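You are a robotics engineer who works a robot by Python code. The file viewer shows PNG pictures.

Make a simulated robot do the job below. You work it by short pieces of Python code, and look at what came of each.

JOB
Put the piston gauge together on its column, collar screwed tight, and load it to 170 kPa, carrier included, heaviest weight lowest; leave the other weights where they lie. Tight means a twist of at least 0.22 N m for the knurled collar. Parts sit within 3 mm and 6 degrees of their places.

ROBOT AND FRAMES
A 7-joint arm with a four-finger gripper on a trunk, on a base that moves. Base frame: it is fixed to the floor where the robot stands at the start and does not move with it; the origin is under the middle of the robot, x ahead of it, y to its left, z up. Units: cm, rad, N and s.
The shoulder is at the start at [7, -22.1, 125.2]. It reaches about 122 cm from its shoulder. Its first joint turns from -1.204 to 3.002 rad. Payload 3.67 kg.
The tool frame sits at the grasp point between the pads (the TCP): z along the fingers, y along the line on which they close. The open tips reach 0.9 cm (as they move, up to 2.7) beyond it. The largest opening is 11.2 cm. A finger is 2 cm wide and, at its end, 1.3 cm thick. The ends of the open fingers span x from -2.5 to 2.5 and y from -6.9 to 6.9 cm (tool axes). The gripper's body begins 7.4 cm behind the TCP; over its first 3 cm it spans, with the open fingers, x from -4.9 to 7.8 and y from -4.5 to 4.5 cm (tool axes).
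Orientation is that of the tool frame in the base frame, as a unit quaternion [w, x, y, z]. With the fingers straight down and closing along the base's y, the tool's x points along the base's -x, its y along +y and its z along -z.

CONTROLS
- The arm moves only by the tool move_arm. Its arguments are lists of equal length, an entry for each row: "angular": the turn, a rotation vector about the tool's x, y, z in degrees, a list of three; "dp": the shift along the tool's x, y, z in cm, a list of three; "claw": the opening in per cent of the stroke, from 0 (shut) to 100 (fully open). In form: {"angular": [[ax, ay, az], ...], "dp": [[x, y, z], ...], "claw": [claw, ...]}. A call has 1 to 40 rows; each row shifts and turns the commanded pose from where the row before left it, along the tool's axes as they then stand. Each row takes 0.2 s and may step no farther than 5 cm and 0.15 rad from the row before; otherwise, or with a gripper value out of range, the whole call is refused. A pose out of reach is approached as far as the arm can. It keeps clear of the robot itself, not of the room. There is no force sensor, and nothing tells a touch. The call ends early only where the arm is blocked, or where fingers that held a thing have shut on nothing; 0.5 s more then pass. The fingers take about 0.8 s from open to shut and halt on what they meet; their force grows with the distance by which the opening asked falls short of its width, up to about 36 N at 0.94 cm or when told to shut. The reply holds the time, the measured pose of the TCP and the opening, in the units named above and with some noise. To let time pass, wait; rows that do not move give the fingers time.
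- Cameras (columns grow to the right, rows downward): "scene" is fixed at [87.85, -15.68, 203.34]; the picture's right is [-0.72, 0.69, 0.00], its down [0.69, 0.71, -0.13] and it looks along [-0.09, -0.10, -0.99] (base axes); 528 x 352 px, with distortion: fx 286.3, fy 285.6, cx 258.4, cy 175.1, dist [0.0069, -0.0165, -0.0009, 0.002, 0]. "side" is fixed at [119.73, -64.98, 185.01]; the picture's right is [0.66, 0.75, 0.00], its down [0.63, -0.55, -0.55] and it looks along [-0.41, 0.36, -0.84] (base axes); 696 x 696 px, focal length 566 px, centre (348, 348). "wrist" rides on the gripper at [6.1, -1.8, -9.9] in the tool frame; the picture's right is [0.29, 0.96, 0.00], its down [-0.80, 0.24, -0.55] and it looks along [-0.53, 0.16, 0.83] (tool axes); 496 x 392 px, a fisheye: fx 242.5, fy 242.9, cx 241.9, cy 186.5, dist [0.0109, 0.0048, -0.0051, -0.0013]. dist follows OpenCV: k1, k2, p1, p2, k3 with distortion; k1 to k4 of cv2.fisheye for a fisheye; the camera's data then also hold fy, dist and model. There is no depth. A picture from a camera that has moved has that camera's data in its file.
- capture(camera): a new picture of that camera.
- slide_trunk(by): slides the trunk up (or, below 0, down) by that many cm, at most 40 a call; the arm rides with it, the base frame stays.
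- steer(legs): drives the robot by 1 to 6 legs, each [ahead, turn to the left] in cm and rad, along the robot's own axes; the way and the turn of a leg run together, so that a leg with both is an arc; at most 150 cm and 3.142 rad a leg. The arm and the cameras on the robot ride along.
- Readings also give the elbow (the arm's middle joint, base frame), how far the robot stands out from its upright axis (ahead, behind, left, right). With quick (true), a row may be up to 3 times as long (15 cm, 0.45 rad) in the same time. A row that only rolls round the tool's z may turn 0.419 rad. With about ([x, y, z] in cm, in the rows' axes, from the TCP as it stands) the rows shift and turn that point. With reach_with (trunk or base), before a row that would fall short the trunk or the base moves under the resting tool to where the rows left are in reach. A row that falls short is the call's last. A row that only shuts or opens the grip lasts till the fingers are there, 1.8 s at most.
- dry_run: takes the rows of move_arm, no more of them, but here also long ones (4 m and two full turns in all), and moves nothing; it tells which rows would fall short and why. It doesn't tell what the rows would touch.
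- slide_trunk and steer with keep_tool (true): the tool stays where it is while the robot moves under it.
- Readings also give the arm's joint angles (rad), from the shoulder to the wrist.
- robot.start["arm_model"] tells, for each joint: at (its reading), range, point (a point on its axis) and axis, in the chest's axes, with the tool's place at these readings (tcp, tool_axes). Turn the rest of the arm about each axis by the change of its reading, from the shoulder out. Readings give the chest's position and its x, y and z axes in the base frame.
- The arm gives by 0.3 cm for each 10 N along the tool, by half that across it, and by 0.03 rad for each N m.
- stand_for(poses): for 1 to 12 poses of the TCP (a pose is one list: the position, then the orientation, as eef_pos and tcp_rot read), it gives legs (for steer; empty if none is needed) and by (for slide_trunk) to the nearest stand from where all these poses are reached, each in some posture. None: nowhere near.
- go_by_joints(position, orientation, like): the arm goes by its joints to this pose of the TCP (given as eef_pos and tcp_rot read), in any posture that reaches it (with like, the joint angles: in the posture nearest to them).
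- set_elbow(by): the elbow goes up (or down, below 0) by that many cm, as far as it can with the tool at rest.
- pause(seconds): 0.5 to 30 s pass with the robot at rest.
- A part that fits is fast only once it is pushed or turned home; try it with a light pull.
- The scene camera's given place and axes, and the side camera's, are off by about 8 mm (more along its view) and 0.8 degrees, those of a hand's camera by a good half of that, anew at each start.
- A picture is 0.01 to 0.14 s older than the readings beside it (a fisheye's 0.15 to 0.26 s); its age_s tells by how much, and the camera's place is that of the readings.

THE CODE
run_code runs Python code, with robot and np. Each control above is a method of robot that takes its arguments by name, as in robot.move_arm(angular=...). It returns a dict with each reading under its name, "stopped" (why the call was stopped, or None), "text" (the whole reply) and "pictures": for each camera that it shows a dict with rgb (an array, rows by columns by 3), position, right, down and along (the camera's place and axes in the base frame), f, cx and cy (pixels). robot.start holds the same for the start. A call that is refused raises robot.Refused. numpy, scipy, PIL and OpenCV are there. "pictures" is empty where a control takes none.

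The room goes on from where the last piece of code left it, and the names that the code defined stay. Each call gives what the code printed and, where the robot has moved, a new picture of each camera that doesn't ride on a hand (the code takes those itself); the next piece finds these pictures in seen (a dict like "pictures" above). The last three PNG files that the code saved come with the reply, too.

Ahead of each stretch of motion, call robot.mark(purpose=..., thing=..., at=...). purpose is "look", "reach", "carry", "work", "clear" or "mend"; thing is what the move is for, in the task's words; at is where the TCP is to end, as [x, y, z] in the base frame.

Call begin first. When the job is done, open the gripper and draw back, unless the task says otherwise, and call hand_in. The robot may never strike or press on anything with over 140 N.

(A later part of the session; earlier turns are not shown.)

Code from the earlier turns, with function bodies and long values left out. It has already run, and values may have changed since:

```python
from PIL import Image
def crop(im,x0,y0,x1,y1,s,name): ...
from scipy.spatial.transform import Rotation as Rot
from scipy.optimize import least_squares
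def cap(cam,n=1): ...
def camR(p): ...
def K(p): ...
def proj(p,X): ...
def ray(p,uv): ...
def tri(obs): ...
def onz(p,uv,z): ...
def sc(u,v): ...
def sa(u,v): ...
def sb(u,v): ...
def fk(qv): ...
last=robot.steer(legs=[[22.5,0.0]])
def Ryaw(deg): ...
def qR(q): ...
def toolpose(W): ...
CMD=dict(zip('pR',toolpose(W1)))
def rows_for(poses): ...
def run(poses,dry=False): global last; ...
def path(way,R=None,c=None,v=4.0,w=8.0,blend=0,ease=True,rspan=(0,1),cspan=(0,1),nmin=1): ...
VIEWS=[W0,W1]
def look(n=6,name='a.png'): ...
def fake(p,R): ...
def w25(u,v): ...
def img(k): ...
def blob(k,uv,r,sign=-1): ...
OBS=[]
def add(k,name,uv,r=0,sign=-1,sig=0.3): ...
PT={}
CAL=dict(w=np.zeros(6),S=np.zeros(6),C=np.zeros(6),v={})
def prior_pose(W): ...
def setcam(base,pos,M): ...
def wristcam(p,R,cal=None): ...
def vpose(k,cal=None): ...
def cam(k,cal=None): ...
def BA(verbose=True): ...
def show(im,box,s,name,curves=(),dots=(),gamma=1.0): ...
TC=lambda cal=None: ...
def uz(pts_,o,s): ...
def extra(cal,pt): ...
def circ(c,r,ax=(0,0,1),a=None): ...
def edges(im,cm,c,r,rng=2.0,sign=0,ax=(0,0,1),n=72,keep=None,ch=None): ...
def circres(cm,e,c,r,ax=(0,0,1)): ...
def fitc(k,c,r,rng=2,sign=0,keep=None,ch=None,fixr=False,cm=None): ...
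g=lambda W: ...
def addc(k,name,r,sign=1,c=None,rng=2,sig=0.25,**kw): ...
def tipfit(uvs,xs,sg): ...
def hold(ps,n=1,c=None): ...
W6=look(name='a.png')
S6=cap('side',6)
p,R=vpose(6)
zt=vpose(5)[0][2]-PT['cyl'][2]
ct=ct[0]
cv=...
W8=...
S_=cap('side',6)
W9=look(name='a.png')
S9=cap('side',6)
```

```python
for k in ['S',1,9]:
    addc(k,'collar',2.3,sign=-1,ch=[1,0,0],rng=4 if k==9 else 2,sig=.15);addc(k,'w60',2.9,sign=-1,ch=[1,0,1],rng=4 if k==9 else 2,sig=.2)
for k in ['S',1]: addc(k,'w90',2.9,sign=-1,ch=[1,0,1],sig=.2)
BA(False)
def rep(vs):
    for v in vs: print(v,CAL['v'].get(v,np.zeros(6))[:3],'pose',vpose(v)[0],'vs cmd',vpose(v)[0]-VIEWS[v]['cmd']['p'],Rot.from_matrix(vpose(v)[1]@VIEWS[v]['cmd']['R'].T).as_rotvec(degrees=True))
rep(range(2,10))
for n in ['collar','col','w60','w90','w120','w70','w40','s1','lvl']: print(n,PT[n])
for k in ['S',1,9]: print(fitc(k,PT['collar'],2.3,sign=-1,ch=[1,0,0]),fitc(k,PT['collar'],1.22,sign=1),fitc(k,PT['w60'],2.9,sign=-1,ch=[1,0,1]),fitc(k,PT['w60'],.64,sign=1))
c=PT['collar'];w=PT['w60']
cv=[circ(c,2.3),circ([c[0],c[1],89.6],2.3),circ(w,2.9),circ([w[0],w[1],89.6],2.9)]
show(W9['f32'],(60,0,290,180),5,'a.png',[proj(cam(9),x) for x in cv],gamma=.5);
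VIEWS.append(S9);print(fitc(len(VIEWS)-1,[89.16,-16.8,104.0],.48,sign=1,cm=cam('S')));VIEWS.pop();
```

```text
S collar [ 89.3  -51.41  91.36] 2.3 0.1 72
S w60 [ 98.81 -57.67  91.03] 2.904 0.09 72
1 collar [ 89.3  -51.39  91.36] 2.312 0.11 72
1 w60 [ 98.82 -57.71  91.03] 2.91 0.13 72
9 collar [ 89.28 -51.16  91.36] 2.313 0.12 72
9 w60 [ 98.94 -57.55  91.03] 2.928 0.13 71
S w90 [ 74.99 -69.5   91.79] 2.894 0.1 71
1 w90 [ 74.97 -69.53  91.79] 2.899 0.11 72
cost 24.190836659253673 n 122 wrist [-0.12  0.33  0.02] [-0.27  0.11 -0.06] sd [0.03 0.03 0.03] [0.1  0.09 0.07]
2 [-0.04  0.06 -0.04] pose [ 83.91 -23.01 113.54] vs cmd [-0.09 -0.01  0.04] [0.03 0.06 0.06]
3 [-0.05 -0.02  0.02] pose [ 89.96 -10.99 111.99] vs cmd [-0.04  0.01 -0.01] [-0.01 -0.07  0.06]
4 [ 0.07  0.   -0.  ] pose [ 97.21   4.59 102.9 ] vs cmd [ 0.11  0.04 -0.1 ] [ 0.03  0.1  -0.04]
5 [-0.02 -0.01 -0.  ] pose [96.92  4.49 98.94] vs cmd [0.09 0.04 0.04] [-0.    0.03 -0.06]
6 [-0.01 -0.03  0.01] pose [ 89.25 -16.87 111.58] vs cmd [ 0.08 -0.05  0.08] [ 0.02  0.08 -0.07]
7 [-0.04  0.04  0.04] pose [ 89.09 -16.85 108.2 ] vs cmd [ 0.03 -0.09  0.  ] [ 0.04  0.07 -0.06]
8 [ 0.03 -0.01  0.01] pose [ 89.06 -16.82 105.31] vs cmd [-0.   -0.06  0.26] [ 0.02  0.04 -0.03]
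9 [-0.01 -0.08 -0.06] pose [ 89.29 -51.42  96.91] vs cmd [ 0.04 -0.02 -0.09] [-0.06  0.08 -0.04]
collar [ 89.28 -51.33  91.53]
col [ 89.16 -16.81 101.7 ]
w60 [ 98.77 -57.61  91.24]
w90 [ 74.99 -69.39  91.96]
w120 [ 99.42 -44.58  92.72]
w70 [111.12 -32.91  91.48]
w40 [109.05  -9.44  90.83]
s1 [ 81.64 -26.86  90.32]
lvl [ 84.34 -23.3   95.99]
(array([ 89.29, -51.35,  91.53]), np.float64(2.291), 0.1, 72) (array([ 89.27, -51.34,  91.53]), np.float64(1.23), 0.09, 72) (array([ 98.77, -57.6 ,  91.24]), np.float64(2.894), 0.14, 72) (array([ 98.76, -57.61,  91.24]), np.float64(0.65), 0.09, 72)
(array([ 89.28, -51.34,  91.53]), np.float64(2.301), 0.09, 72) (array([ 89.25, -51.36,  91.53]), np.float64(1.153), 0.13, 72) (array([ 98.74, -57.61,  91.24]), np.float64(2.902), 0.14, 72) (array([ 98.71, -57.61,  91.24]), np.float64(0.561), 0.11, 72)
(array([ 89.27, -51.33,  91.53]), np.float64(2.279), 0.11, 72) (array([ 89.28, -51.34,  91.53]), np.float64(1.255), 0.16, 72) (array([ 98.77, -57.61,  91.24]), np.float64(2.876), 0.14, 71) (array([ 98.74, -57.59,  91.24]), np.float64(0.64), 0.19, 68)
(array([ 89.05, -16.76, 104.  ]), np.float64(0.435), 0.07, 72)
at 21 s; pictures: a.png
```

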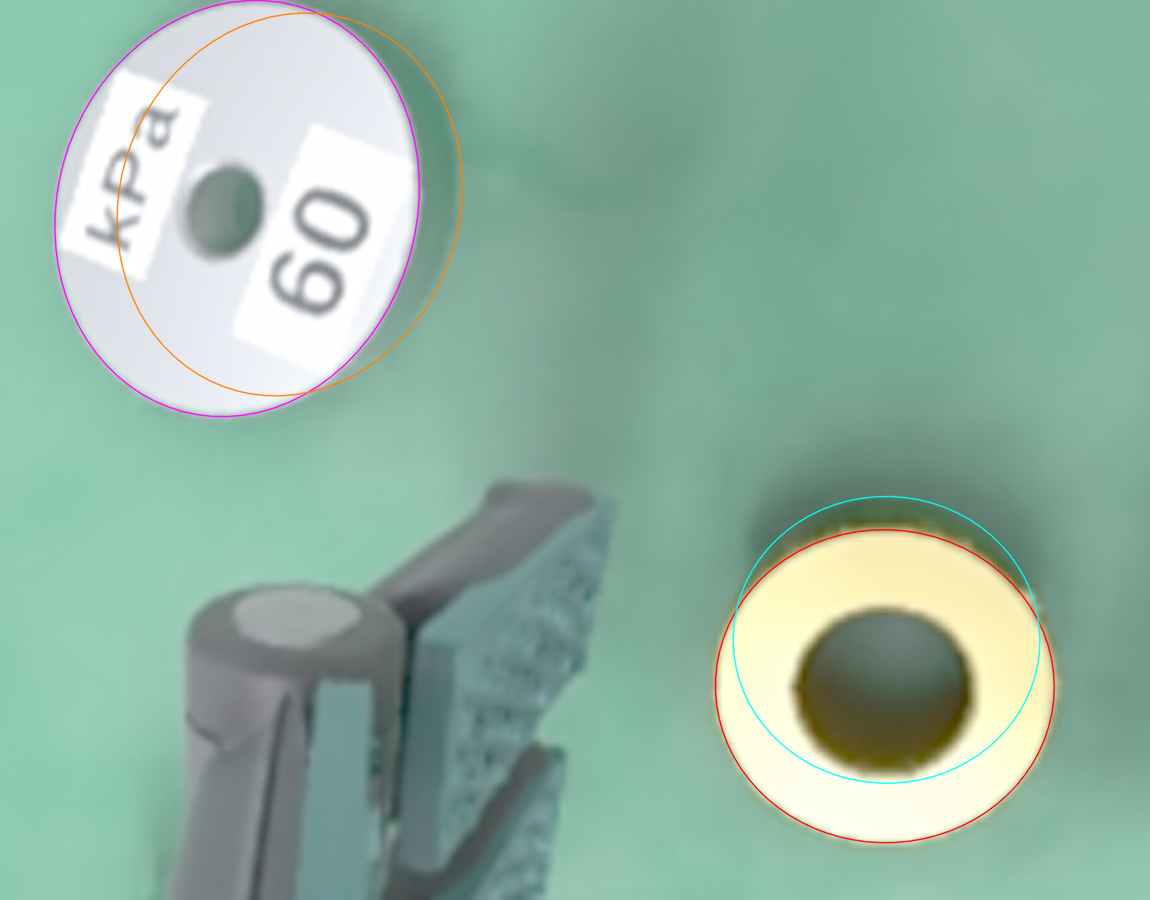

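```python
robot.mark(purpose='reach',thing='collar',at=[89.24,-51.32,92.85])
run(hold(hold(path([[89.24,-51.32,92.85]],v=2),1,c=36)));W10=look(name='a.png')
p,R=vpose(10);print(p,fitc(10,PT['collar'],1.24,rng=4,sign=1))
zc=p[2]-PT['collar'][2];print(fitc(10,[0,0,zc],1.24,rng=4,sign=1,cm=TC()),fitc(10,[0,0,zc],2.28,rng=3,sign=-1,ch=[1,0,0],cm=TC()))
ps=path([[89.24,-51.32,100],[89.1,-30,110],[89.1,-16.78,110],[89.1,-16.78,108.2]],R=Ryaw(170),v=4,blend=5,rspan=(.06,.95));print(len(ps),run(ps,dry=True))
```

```text
t 23.1 stop None cmd [ 89.24 -51.32  92.85] err [0.09 0.09 0.03] rot err [-0.07  0.09  0.02] w 4.38 q [2.37, 0.48, -0.187, 1.817, -0.426, -0.499, -1.496]
view 10 cam-derived err [-0.041, 0.024, 0.013] [-0.08  0.14 -0.05]
[ 89.26 -51.28  92.86] (array([ 89.26, -51.22,  91.53]), np.float64(1.276), 0.15, 72)
(array([-0.06,  0.01,  1.34]), np.float64(1.276), 0.11, 72) (array([-0.07,  0.01,  1.34]), np.float64(2.296), 0.19, 72)
19 every row is in reach
at 23 s; pictures: scene, side, a.png
```

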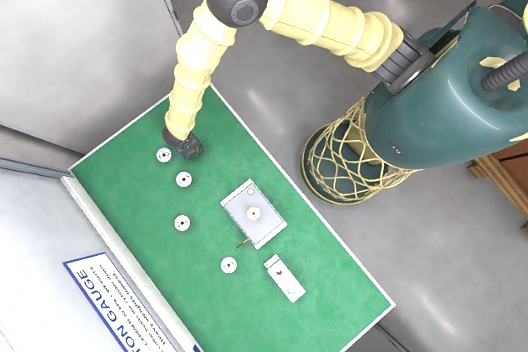

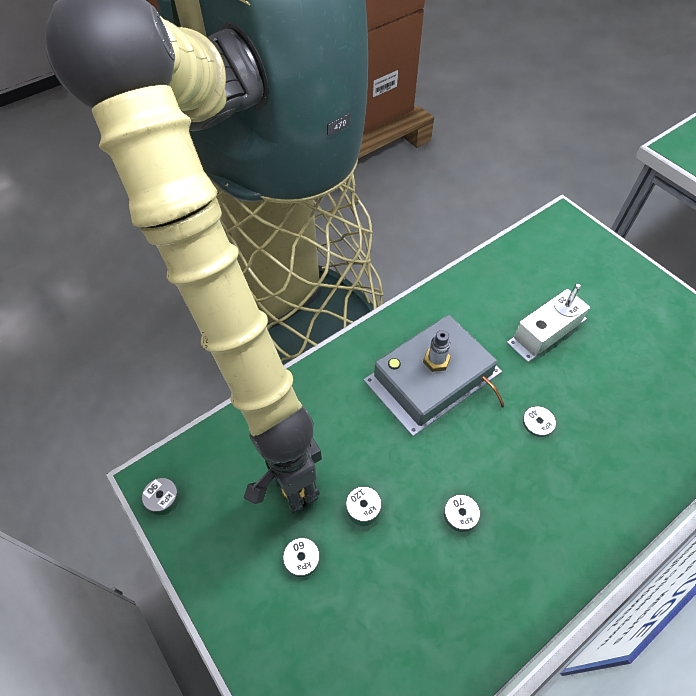

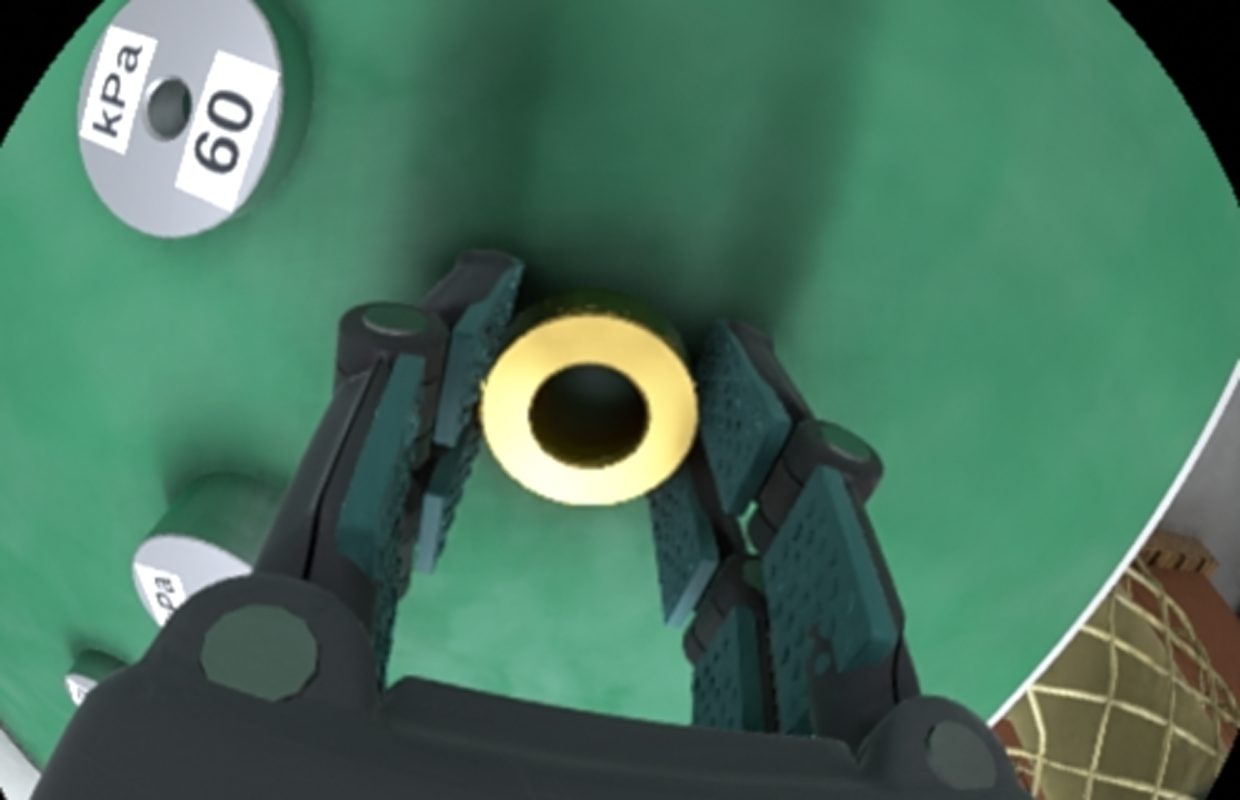

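```python
addc(10,'w60',2.88,sign=-1,ch=[1,0,1],rng=3,keep=lambda u,n:u[:,1]>4)
robot.mark(purpose='carry',thing='collar',at=[89.1,-16.78,104.6])
run(hold(ps));W11=look(name='a.png');S11=cap('side',6)
print(fitc(11,[0,0,zc],1.26,rng=4,sign=1,cm=TC()),fitc(11,[0,0,zc],2.28,rng=3,sign=-1,ch=[1,0,-1],cm=TC()))
for n in ['s1','s2','s4','lvl','rs1','rs2','w40']: print(n,proj(cam(11),PT[n])*2.5)
show(S11['f32'],(400,280,490,380),10,'c.png',gamma=.8);
```

```text
10 w60 [ 98.81 -57.66  91.24] 2.91 0.22 51
t 27.6 stop None cmd [ 89.1  -16.78 108.2 ] err [-0.06 -0.15 -0.08] rot err [-0.23  0.02  0.24] w 4.38 q [2.512, 0.33, 0.382, 2.004, -0.744, -0.757, -2.244]
view 11 cam-derived err [-0.061, -0.157, 0.017] [-0.24  0.03  0.12]
(array([ 0.09, -0.  ,  1.34]), np.float64(1.293), 0.24, 47) (array([-0.01, -0.  ,  1.34]), np.float64(2.314), 0.16, 60)
s1 [[765.81 406.88]]
s2 [[847.79 164.27]]
s4 [[366.97 336.77]]
lvl [[733.44 404.47]]
rs1 [[240.19 120.52]]
rs2 [[247.66  36.75]]
w40 [[ 474.37 -187.09]]
at 28 s; pictures: scene, side, a.png, c.png
```

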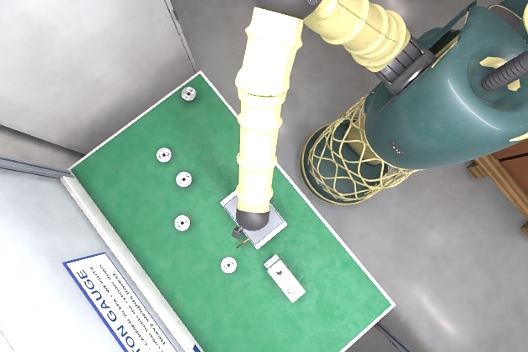

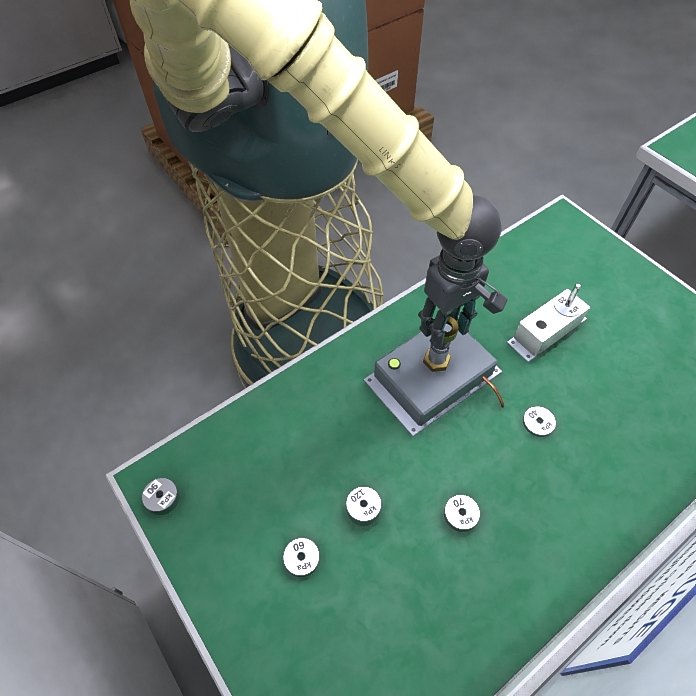

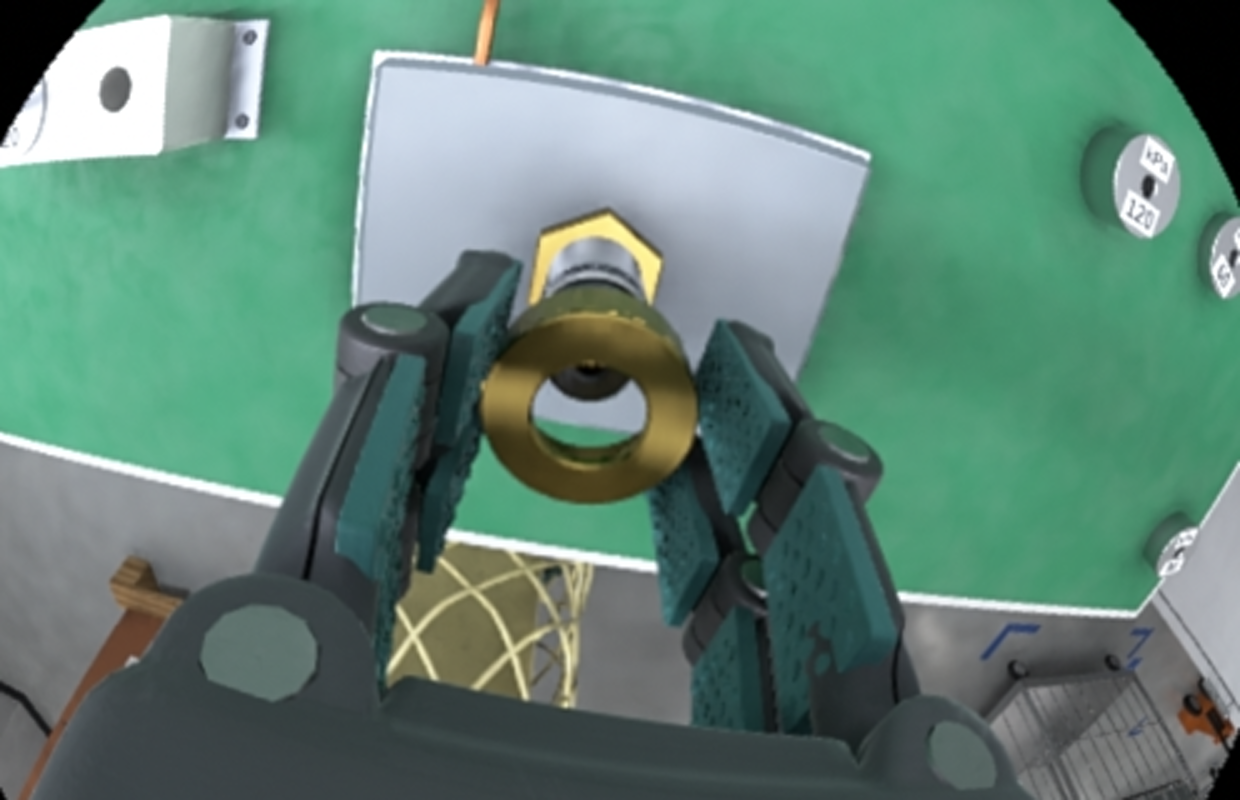

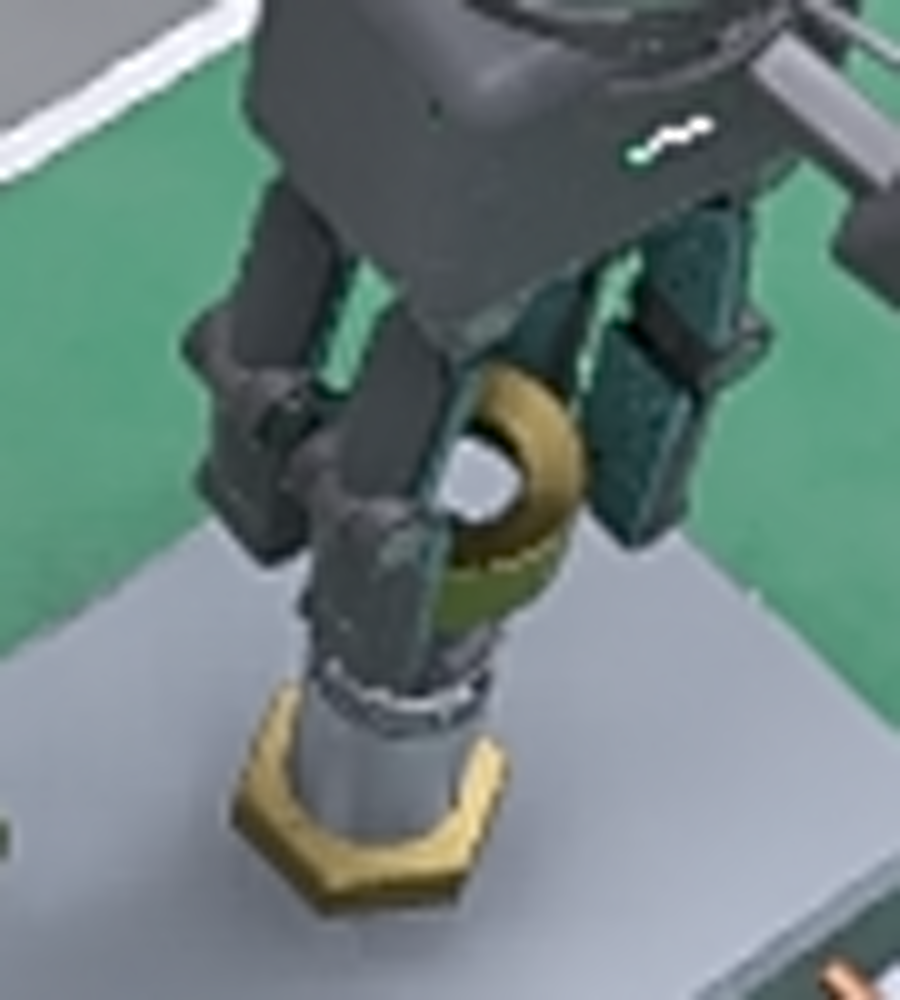

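```python
add(11,'rs1',w25(242,121),5);add(11,'rs2',w25(250,37),5)
for k in ['S',1,2,11]: addc(k,'w120',2.89,sign=-1,ch=[1,0,1],rng=3)
H3=uz([(650,115),(865,405),(718,730),(340,770),(128,485),(275,160)],(200,15),14)
HX=onz(cam(3),H3,96.5);print(HX,HX.mean(0))
def addhex(k,U):
    for u in U:
        i=np.argmin(np.linalg.norm(proj(cam(k),HX)-u,axis=1));add(k,'h%d'%i,u)
addhex(3,H3);addhex(6,uz([(272,107),(515,153),(590,378),(101,300)],(205,70),10));addhex(2,uz([(460,180),(716,327),(207,337)],(200,130),14));addhex(11,[w25(608,211),w25(539,237),w25(662,257)])
BA(False);rep(range(2,12));print(PT['col'],np.mean([PT['h%d'%i] for i in range(6)],0))
print([(o[1],proj(cam(11),PT[o[1]])[0]-o[2]) for o in OBS if o[0]==11])
c=PT['col'];p,R=vpose(11)
cv=[circ([c[0],c[1],104.05],1.1),circ([c[0],c[1],104.05],.5),circ(c,1.65),circ([c[0],c[1],96.6],1.55),circ(p+R@[0,0,1.3],2.3),circ(p+R@[0,0,3.1],2.3)]
show(W11['f32'],(190,75,285,205),9,'a.png',[proj(cam(11),x) for x in cv],gamma=.7);
show(W11['f32'],(190,75,285,205),9,'b.png',gamma=.7);
show(S11['f32'],(415,305,470,375),14,'c.png',[proj(cam('S'),x) for x in cv],gamma=.8);
```

```text
moved 11 rs1 [-1.59 -0.57]
S w120 [ 99.42 -44.62  92.72] 2.905 0.1 72
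1 w120 [ 99.45 -44.58  92.72] 2.916 0.13 72
2 w120 [ 99.41 -44.61  92.72] 2.868 0.16 70
11 w120 [ 99.52 -45.01  92.72] 2.932 0.29 69
[[ 87.59 -18.97  96.5 ]
 [ 86.51 -16.61  96.5 ]
 [ 87.97 -14.42  96.5 ]
 [ 90.7  -14.67  96.5 ]
 [ 91.73 -17.09  96.5 ]
 [ 90.2  -19.19  96.5 ]] [ 89.12 -16.82  96.5 ]
cost 34.28086294673231 n 145 wrist [-0.1   0.35  0.02] [-0.18  0.03 -0.05] sd [0.03 0.03 0.03] [0.07 0.07 0.07]
2 [-0.06  0.06 -0.01] pose [ 83.89 -23.02 113.56] vs cmd [-0.11 -0.02  0.06] [0.02 0.05 0.07]
3 [-0.05 -0.03  0.02] pose [ 89.96 -11.   112.  ] vs cmd [-0.04  0.   -0.  ] [-0.01 -0.07  0.07]
4 [0.08 0.01 0.  ] pose [ 97.21   4.59 102.91] vs cmd [ 0.11  0.04 -0.09] [ 0.04  0.1  -0.04]
5 [-0.01  0.   -0.  ] pose [96.93  4.5  98.94] vs cmd [0.1  0.05 0.04] [ 0.    0.03 -0.06]
6 [ 0.   -0.04  0.02] pose [ 89.26 -16.88 111.59] vs cmd [ 0.09 -0.06  0.09] [ 0.    0.09 -0.08]
7 [-0.04  0.03  0.04] pose [ 89.09 -16.86 108.2 ] vs cmd [ 0.03 -0.1   0.  ] [ 0.03  0.07 -0.06]
8 [ 0.04 -0.02  0.02] pose [ 89.06 -16.83 105.31] vs cmd [ 0.   -0.07  0.26] [ 0.02  0.03 -0.03]
9 [ 0.   -0.11 -0.04] pose [ 89.3  -51.45  96.94] vs cmd [ 0.05 -0.05 -0.06] [-0.07  0.08 -0.05]
10 [0.   0.02 0.  ] pose [ 89.26 -51.26  92.87] vs cmd [0.02 0.06 0.02] [-0.05  0.07 -0.  ]
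11 [-0.01 -0.   -0.08] pose [ 89.05 -16.88 108.1 ] vs cmd [-0.05 -0.1  -0.1 ] [-0.14  0.03  0.12]
Traceback (most recent call last):
  File "code22", line 10, in <module>
    BA(False);rep(range(2,12));print(PT['col'],np.mean([PT['h%d'%i] for i in range(6)],0))
                                                        ~~^^^^^^^^^
KeyError: 'h2'
at 28 s; pictures: none, as the robot has not moved
```

```python
add(11,'rs1',w25(242,121),3.6);add(11,'rs2',w25(250,37),3.6);add(11,'w120',w25(1150,186))
BA(False);rep([11]);print(PT['col'],(PT['h0']+PT['h3'])/2)
print([(o[1],proj(cam(11),PT[o[1]])[0]-o[2]) for o in OBS if o[0]==11])
c=PT['col'];p,R=vpose(11)
cv=[circ([c[0],c[1],104.05],1.1),circ([c[0],c[1],104.05],.5),circ(c,1.65),circ([c[0],c[1],96.6],1.55),circ(p+R@[0,0,1.3],2.3),circ(p+R@[0,0,3.1],2.3)]
show(W11['f32'],(190,75,285,205),9,'a.png',[proj(cam(11),x) for x in cv],gamma=.7);
show(W11['f32'],(190,75,285,205),9,'b.png',gamma=.7);
show(S11['f32'],(415,305,470,375),14,'c.png',[proj(cam('S'),x) for x in cv],gamma=.8);
```

```text
cost 29.48272305868546 n 145 wrist [-0.11  0.35  0.02] [-0.18  0.07 -0.05] sd [0.03 0.03 0.03] [0.08 0.08 0.07]
11 [-0.01  0.01 -0.03] pose [ 89.05 -16.88 108.14] vs cmd [-0.05 -0.1  -0.06] [-0.13  0.03  0.1 ]
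[ 89.16 -16.81 101.71] [ 89.13 -16.88  96.92]
[('h4', array([0.13, 0.12])), ('h3', array([-0.26, -0.01])), ('h5', array([0.03, 0.34])), ('rs1', array([ 0.12, -0.  ])), ('rs2', array([-0.01, -0.13])), ('w120', array([-1.22, -0.14]))]
at 28 s; pictures: a.png, b.png, c.png
```

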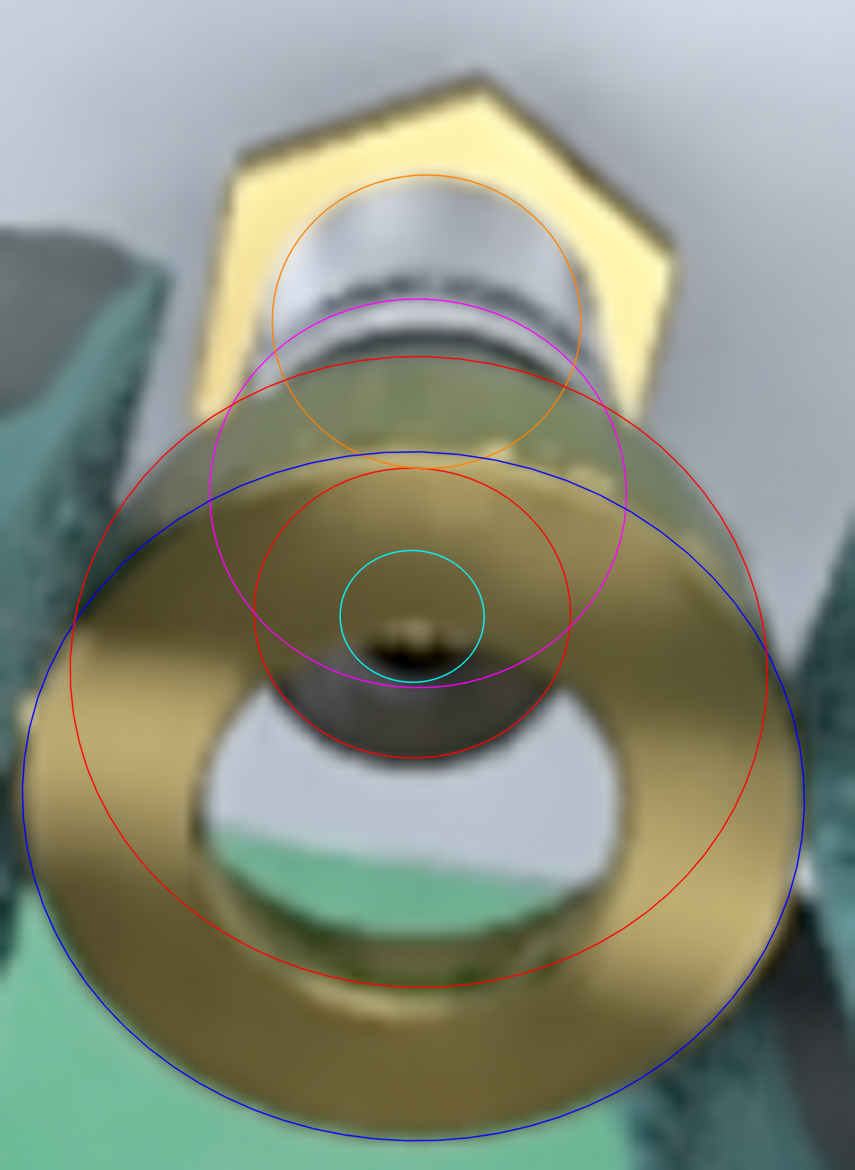

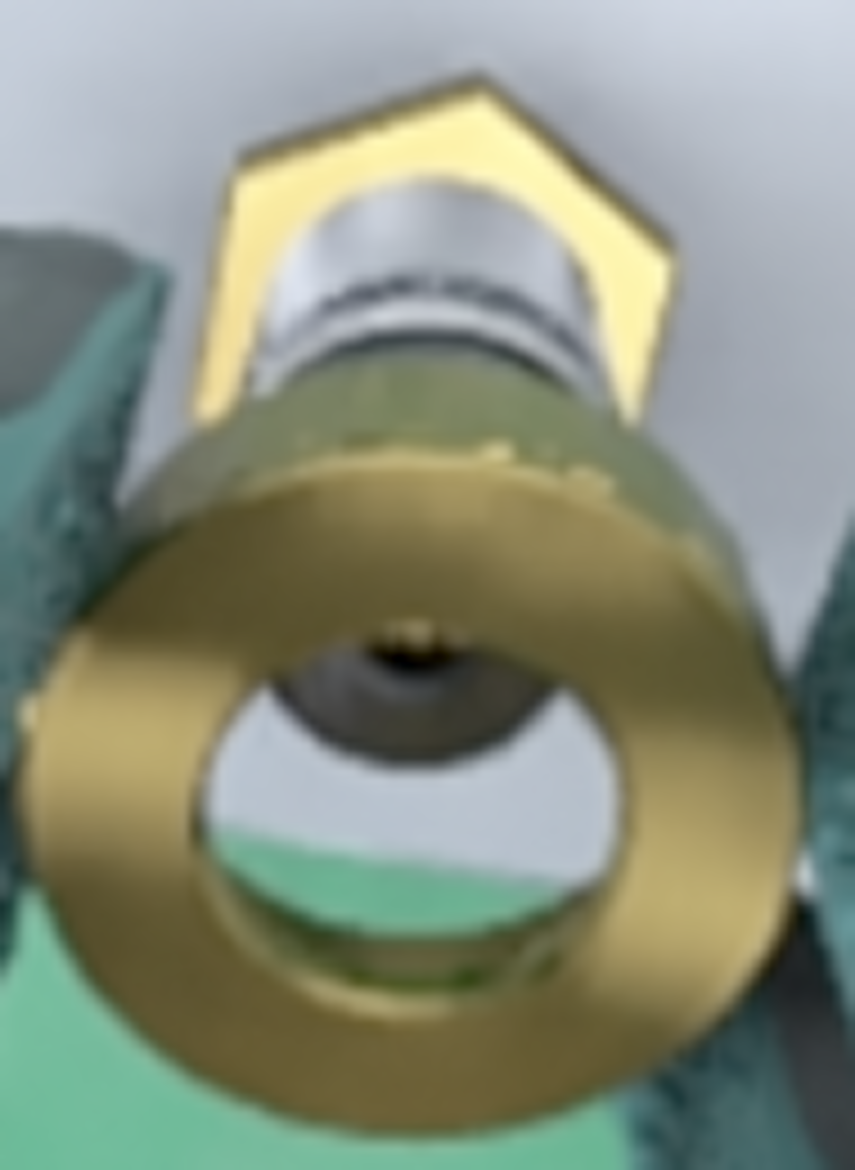

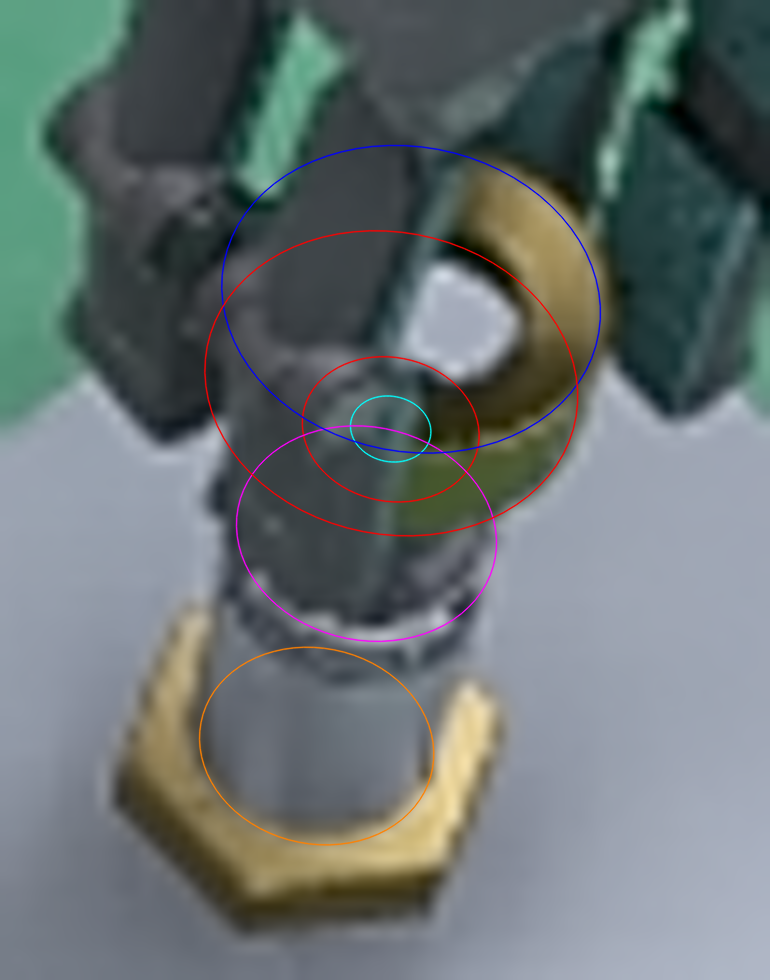

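```python
def inhand(k,z,r=2.3,sign=-1,ch=[1,0,-1]): return fitc(k,[0,0,z],r,rng=3,sign=sign,ch=ch,cm=TC())
def err():
    W=VIEWS[-1];p,R=toolpose(W);p2,R2=np.array(W['st']['eef_pos']),qR(W['st']['tcp_rot'])
    return (p+p2)/2-CMD['p'],(Rot.from_matrix(R@CMD['R'].T).as_rotvec(degrees=True)+Rot.from_matrix(R2@CMD['R'].T).as_rotvec(degrees=True))/2
AX=np.array([89.16,-16.72])
robot.mark(purpose='carry',thing='collar',at=[*AX,104.6])
run(hold(path([[*AX,107.3],[*AX,104.75]],R=Ryaw(200),v=1.0,blend=.5,rspan=(0,.7))));look(name='a.png');print(err(),inhand(len(VIEWS)-1,1.3))
S_=cap('side',6);show(S_['f32'],(410,300,480,380),12,'c.png',gamma=.8);
```

```text
t 29.4 stop None cmd [ 89.16 -16.72 104.75] err [-0.01 -0.11  0.06] rot err [0.11 0.02 0.04] w 4.34 q [2.421, 0.405, 0.454, 2.005, -0.913, -0.778, -2.637]
view 12 cam-derived err [-0.03, -0.116, 0.054] [ 0.09 -0.11  0.07]
(array([-0.02, -0.11,  0.06]), array([ 0.1 , -0.04,  0.05])) (array([-0.07,  0.02,  1.3 ]), np.float64(2.323), 0.35, 51)
at 29 s; pictures: scene, side, a.png, c.png
```

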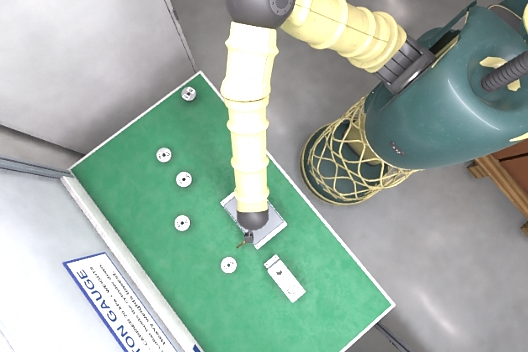

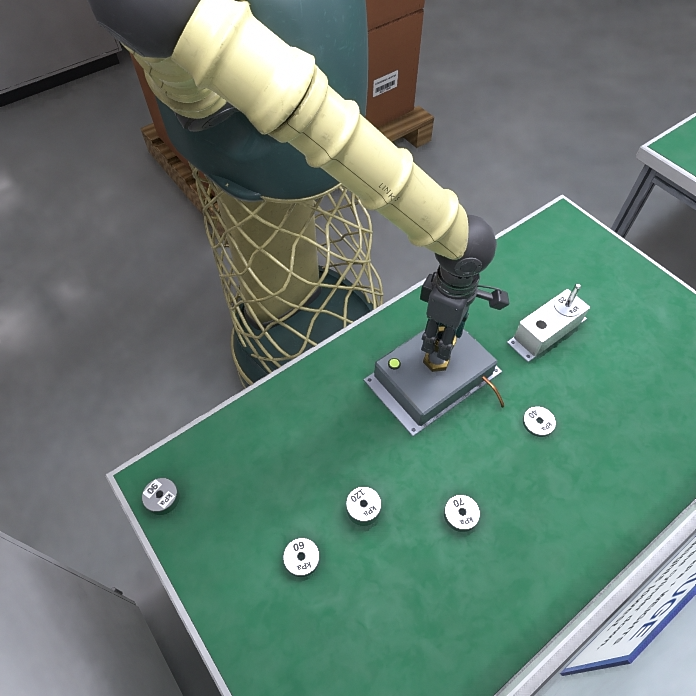

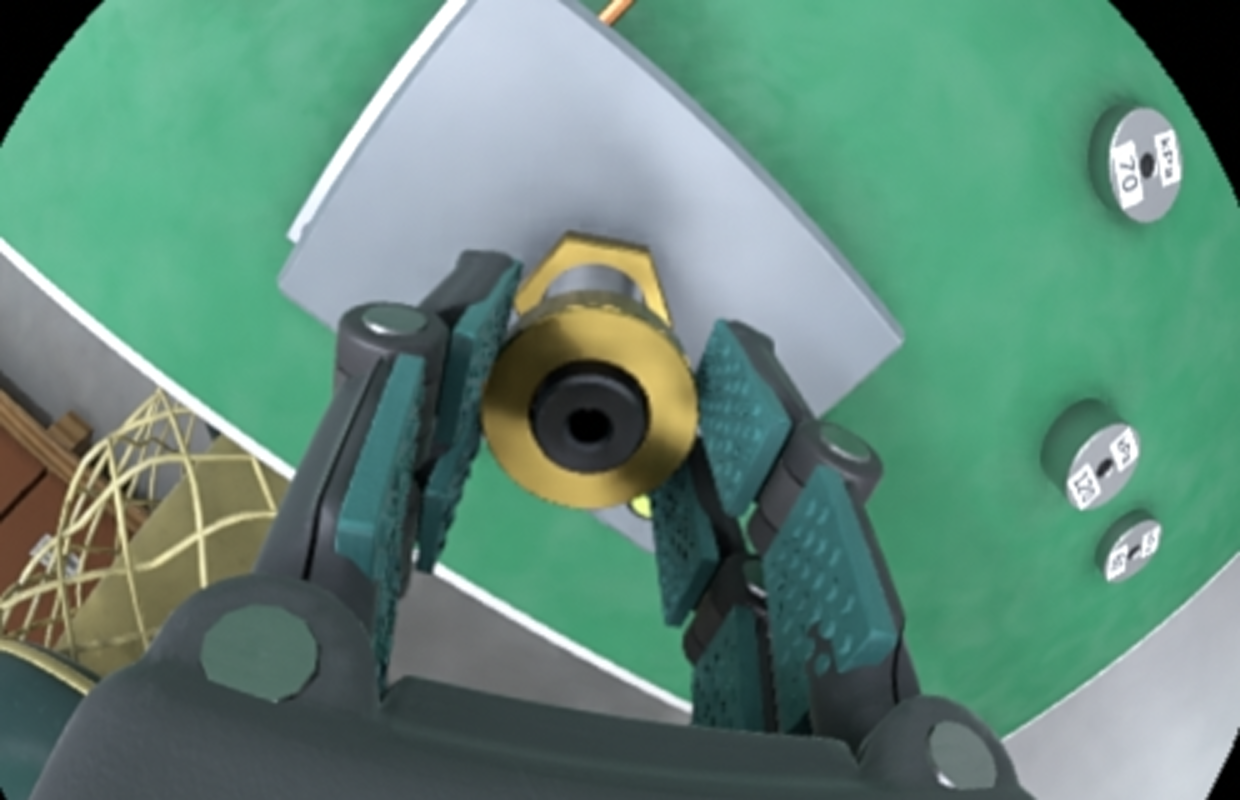

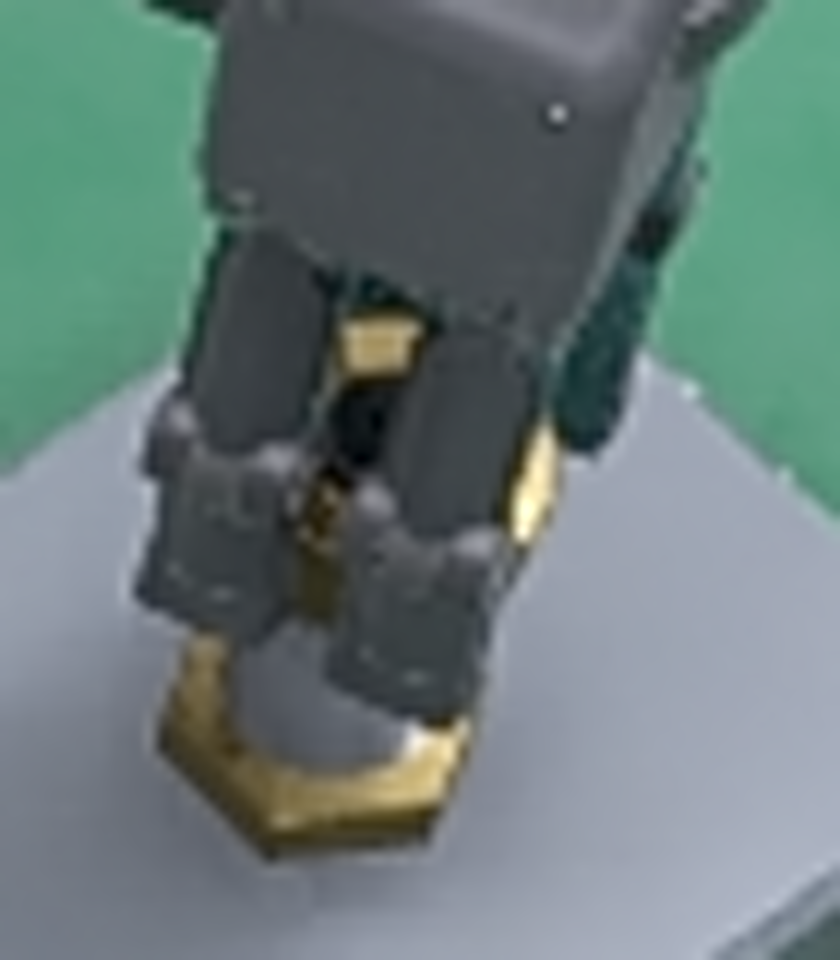

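```python
cv=[proj(TC(),circ([0,0,1.3],2.3)),proj(TC(),circ([0,0,3.1],2.3)),proj(TC(),circ([0,0,1.3],1.27))]
a=np.hstack([show(VIEWS[k]['f32'],(185,100,285,210),5,None,cv,gamma=.6) for k in (10,11,12)])
b=np.hstack([show(VIEWS[k]['f32'],(185,100,285,210),5,None,gamma=.6) for k in (10,11,12)])
Image.fromarray(np.vstack([a,b])).save('a.png')
```

```text
at 29 s; pictures: a.png
```

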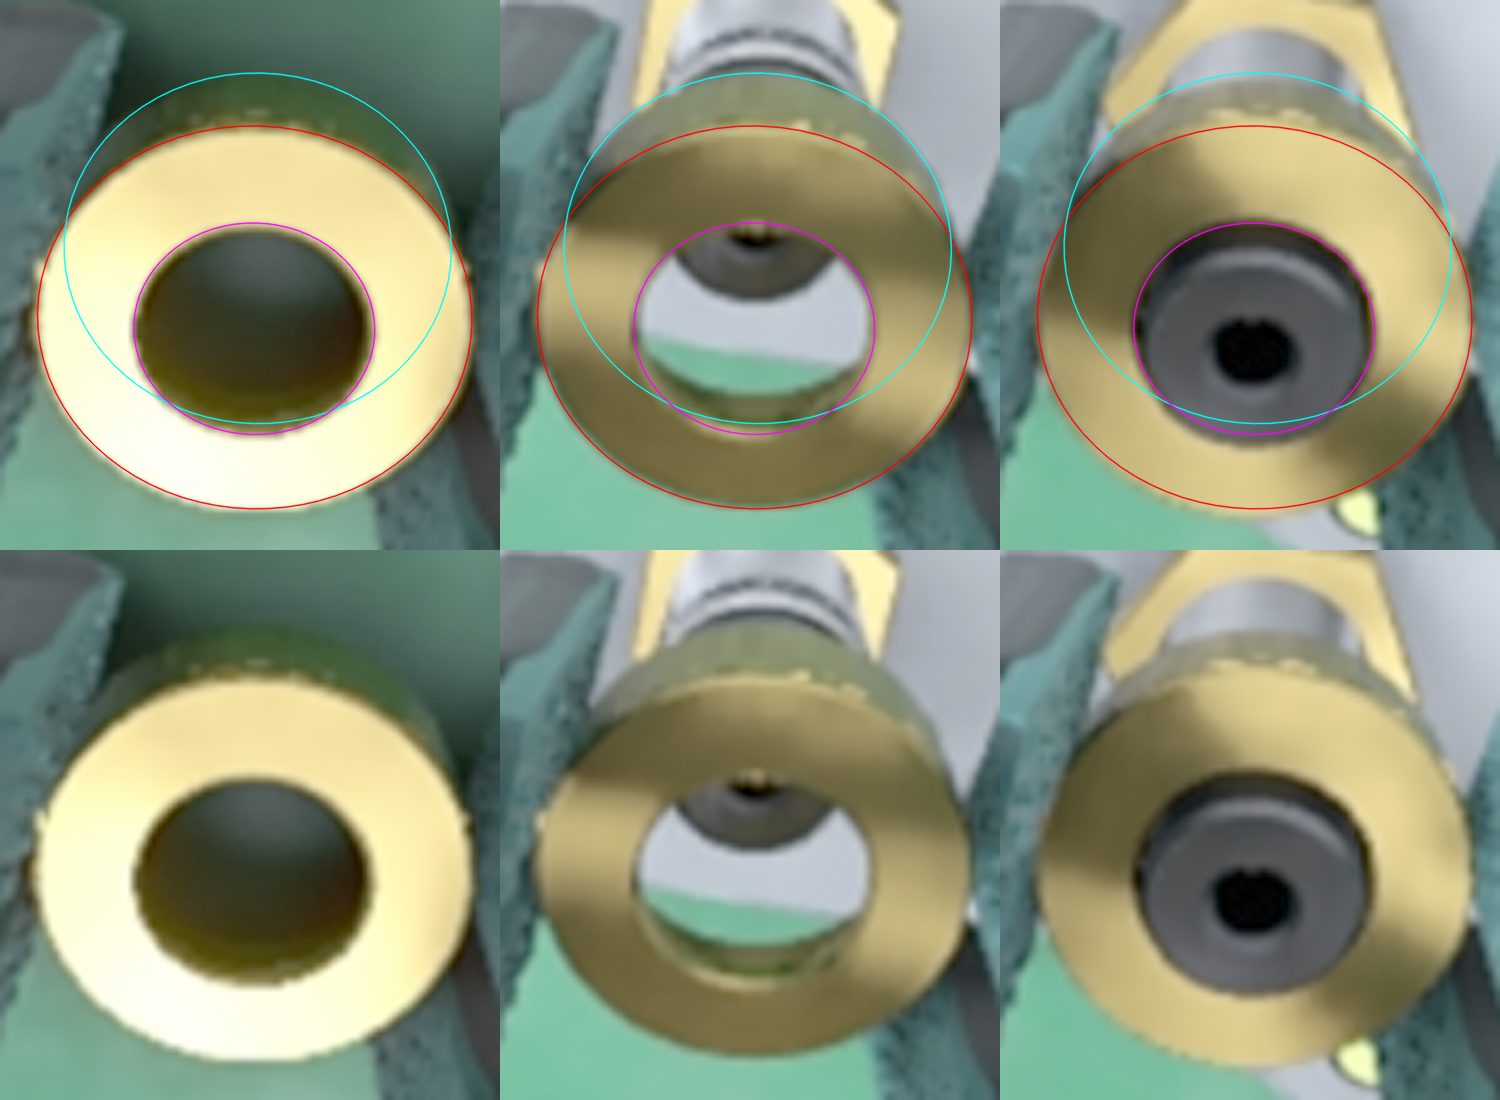

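```python
def fit5(k,c,r,cm,sign=0,ch=None,keep=None,rng=3,ax=(0,0,1)):
    x=np.r_[c,ax[0],ax[1]].astype(float)
    for it in range(3):
        e=edges(img(k)['f32'],cm,x[:3],r,rng if it==0 else 1.5,sign,ax=(x[3],x[4],1),n=144,keep=keep,ch=ch)
        s=least_squares(lambda x:circres(cm,e,x[:3],r,(x[3],x[4],1)),x,loss='cauchy',f_scale=.3);x=s.x
    return x[:3],np.degrees(x[3:]),round(float(np.median(abs(s.fun))),2),len(e)
for k in (10,11,12): print(k,fit5(k,[-.03,0,1.3],2.3,TC()),fit5(k,[-.03,0,1.3],2.3,TC(),sign=-1,ch=[1,-1,0]))
addhex(12,[w25(567,236),w25(650,251)])
for n,uv in [('w70',(1148,165)),('w120',(1105,467)),('w60',(1134,552))]: add(12,n,w25(*uv))
VIEWS[12]['contact']=True
BA(False);rep([11,12]);print(PT['col'],[(o[1],proj(cam(12),PT[o[1]])[0]-o[2]) for o in OBS if o[0]==12])
print(fitc(12,[89.1,-16.8,104.05],.48,sign=1,rng=3))
p,R=vpose(12);print(R.T@(PT['col']-p));print(fitc(12,[0,0,p[2]-104.05],.48,sign=1,rng=3,cm=TC()))
c=PT['col']
cv=[circ([c[0],c[1],104.05],1.1),circ([c[0],c[1],104.05],.5),circ([c[0],c[1],96.9],1.55)]
show(VIEWS[12]['f32'],(190,80,285,210),9,'a.png',[proj(cam(12),x) for x in cv],gamma=.6);
```

```text
10 (array([-0.07,  0.02,  1.35]), array([ 0.07, -0.38]), 0.14, 143) (array([ 0.12, -0.08,  1.07]), array([ 1.63, -0.  ]), 0.4, 43)
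11 (array([-0.02,  0.02,  1.35]), array([-0.83, -0.32]), 0.24, 126) (array([ 0.11, -0.04,  1.24]), array([-2.47,  1.1 ]), 0.15, 59)
12 (array([ 0.01, -0.02,  1.32]), array([-4.12,  3.04]), 0.36, 137) (array([ 0.11, -0.04,  1.15]), array([-4.67,  2.5 ]), 0.22, 46)
cost 31.140749324988587 n 155 wrist [-0.11  0.36  0.02] [-0.16  0.05 -0.05] sd [0.03 0.02 0.03] [0.07 0.07 0.07]
11 [ 0.01  0.02 -0.04] pose [ 89.07 -16.86 108.13] vs cmd [-0.03 -0.08 -0.07] [-0.13  0.02  0.11]
12 [-0.02 -0.03  0.  ] pose [ 89.12 -16.83 104.79] vs cmd [-0.04 -0.11  0.04] [ 0.07 -0.02  0.04]
[ 89.16 -16.8  101.7 ] [('h3', array([-0.04,  0.38])), ('h4', array([0.25, 0.11])), ('w70', array([-0.06, -0.15])), ('w120', array([-0.07,  0.05])), ('w60', array([-0.13, -0.1 ]))]
(array([ 89.21, -16.77, 104.05]), np.float64(0.416), 0.22, 69)
[ 0.04 -0.01  3.09]
(array([ 0.1 , -0.02,  0.74]), np.float64(0.415), 0.22, 68)
at 29 s; pictures: a.png
```

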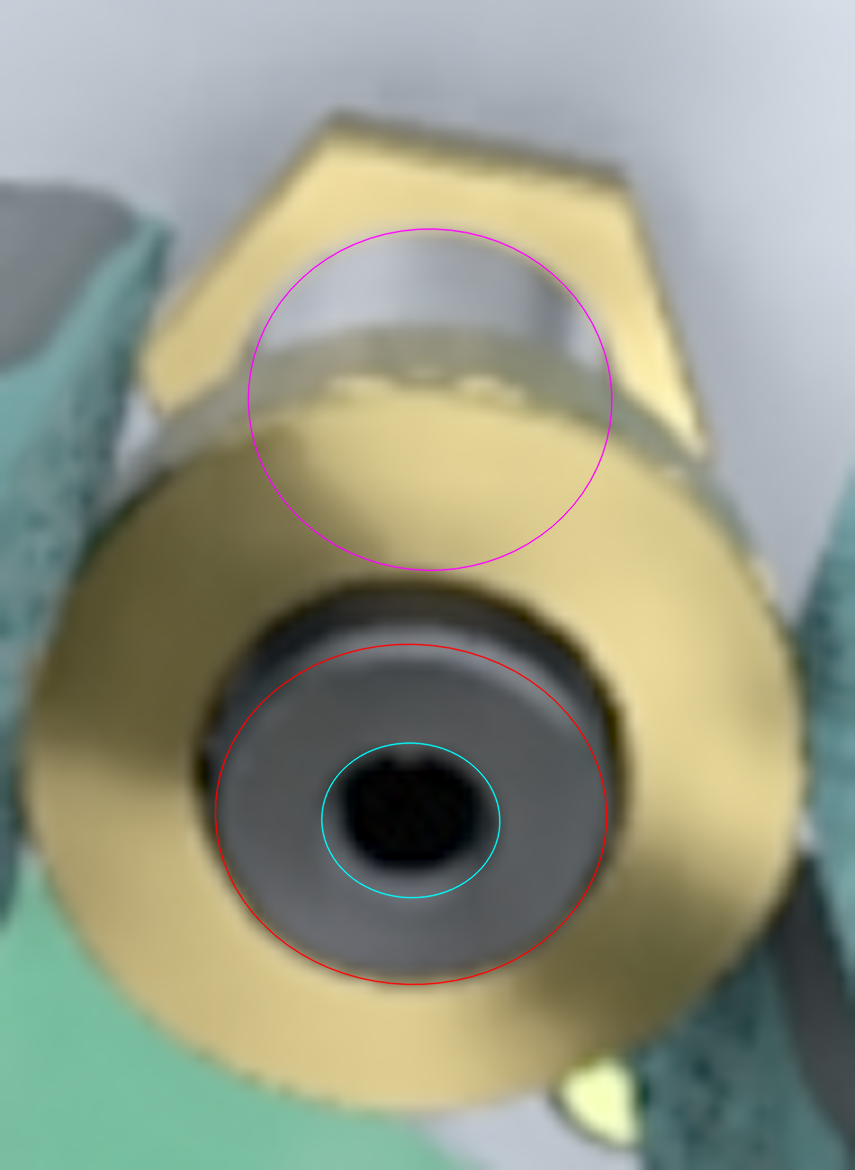

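```python
def collar_state(name='a.png'):
    look(name=None);k=len(VIEWS)-1;VIEWS[k]['contact']=True
    print('err',*err(),'collar',fit5(k,[-.03,0,1.3],2.3,TC()))
    cv=[proj(TC(),circ([0,0,1.3],2.3)),proj(TC(),circ([0,0,3.1],2.3))]
    a=show(VIEWS[k]['f32'],(185,85,290,215),6,None,cv,gamma=.6);b=show(VIEWS[k]['f32'],(60,0,420,312),2.5,None)
    Image.fromarray(np.hstack([a,b])).save(name)
robot.mark(purpose='work',thing='collar',at=[*AX,104.35])
run(hold(path([[*AX,104.35]],v=.25)));collar_state()
```

```text
t 30.1 stop None cmd [ 89.16 -16.72 104.35] err [-0.06 -0.2  -0.01] rot err [0.11 0.02 0.04] w 4.33 q [2.416, 0.403, 0.45, 2.007, -0.916, -0.771, -2.634]
view 13 cam-derived err [-0.092, -0.095, 0.141] [ 0.02 -0.09 -0.08]
err [-0.08 -0.15  0.07] [ 0.07 -0.03 -0.02] collar (array([-0.02, -0.02,  1.27]), array([-3.41,  1.84]), 0.32, 132)
at 30 s; pictures: scene, side, a.png
```

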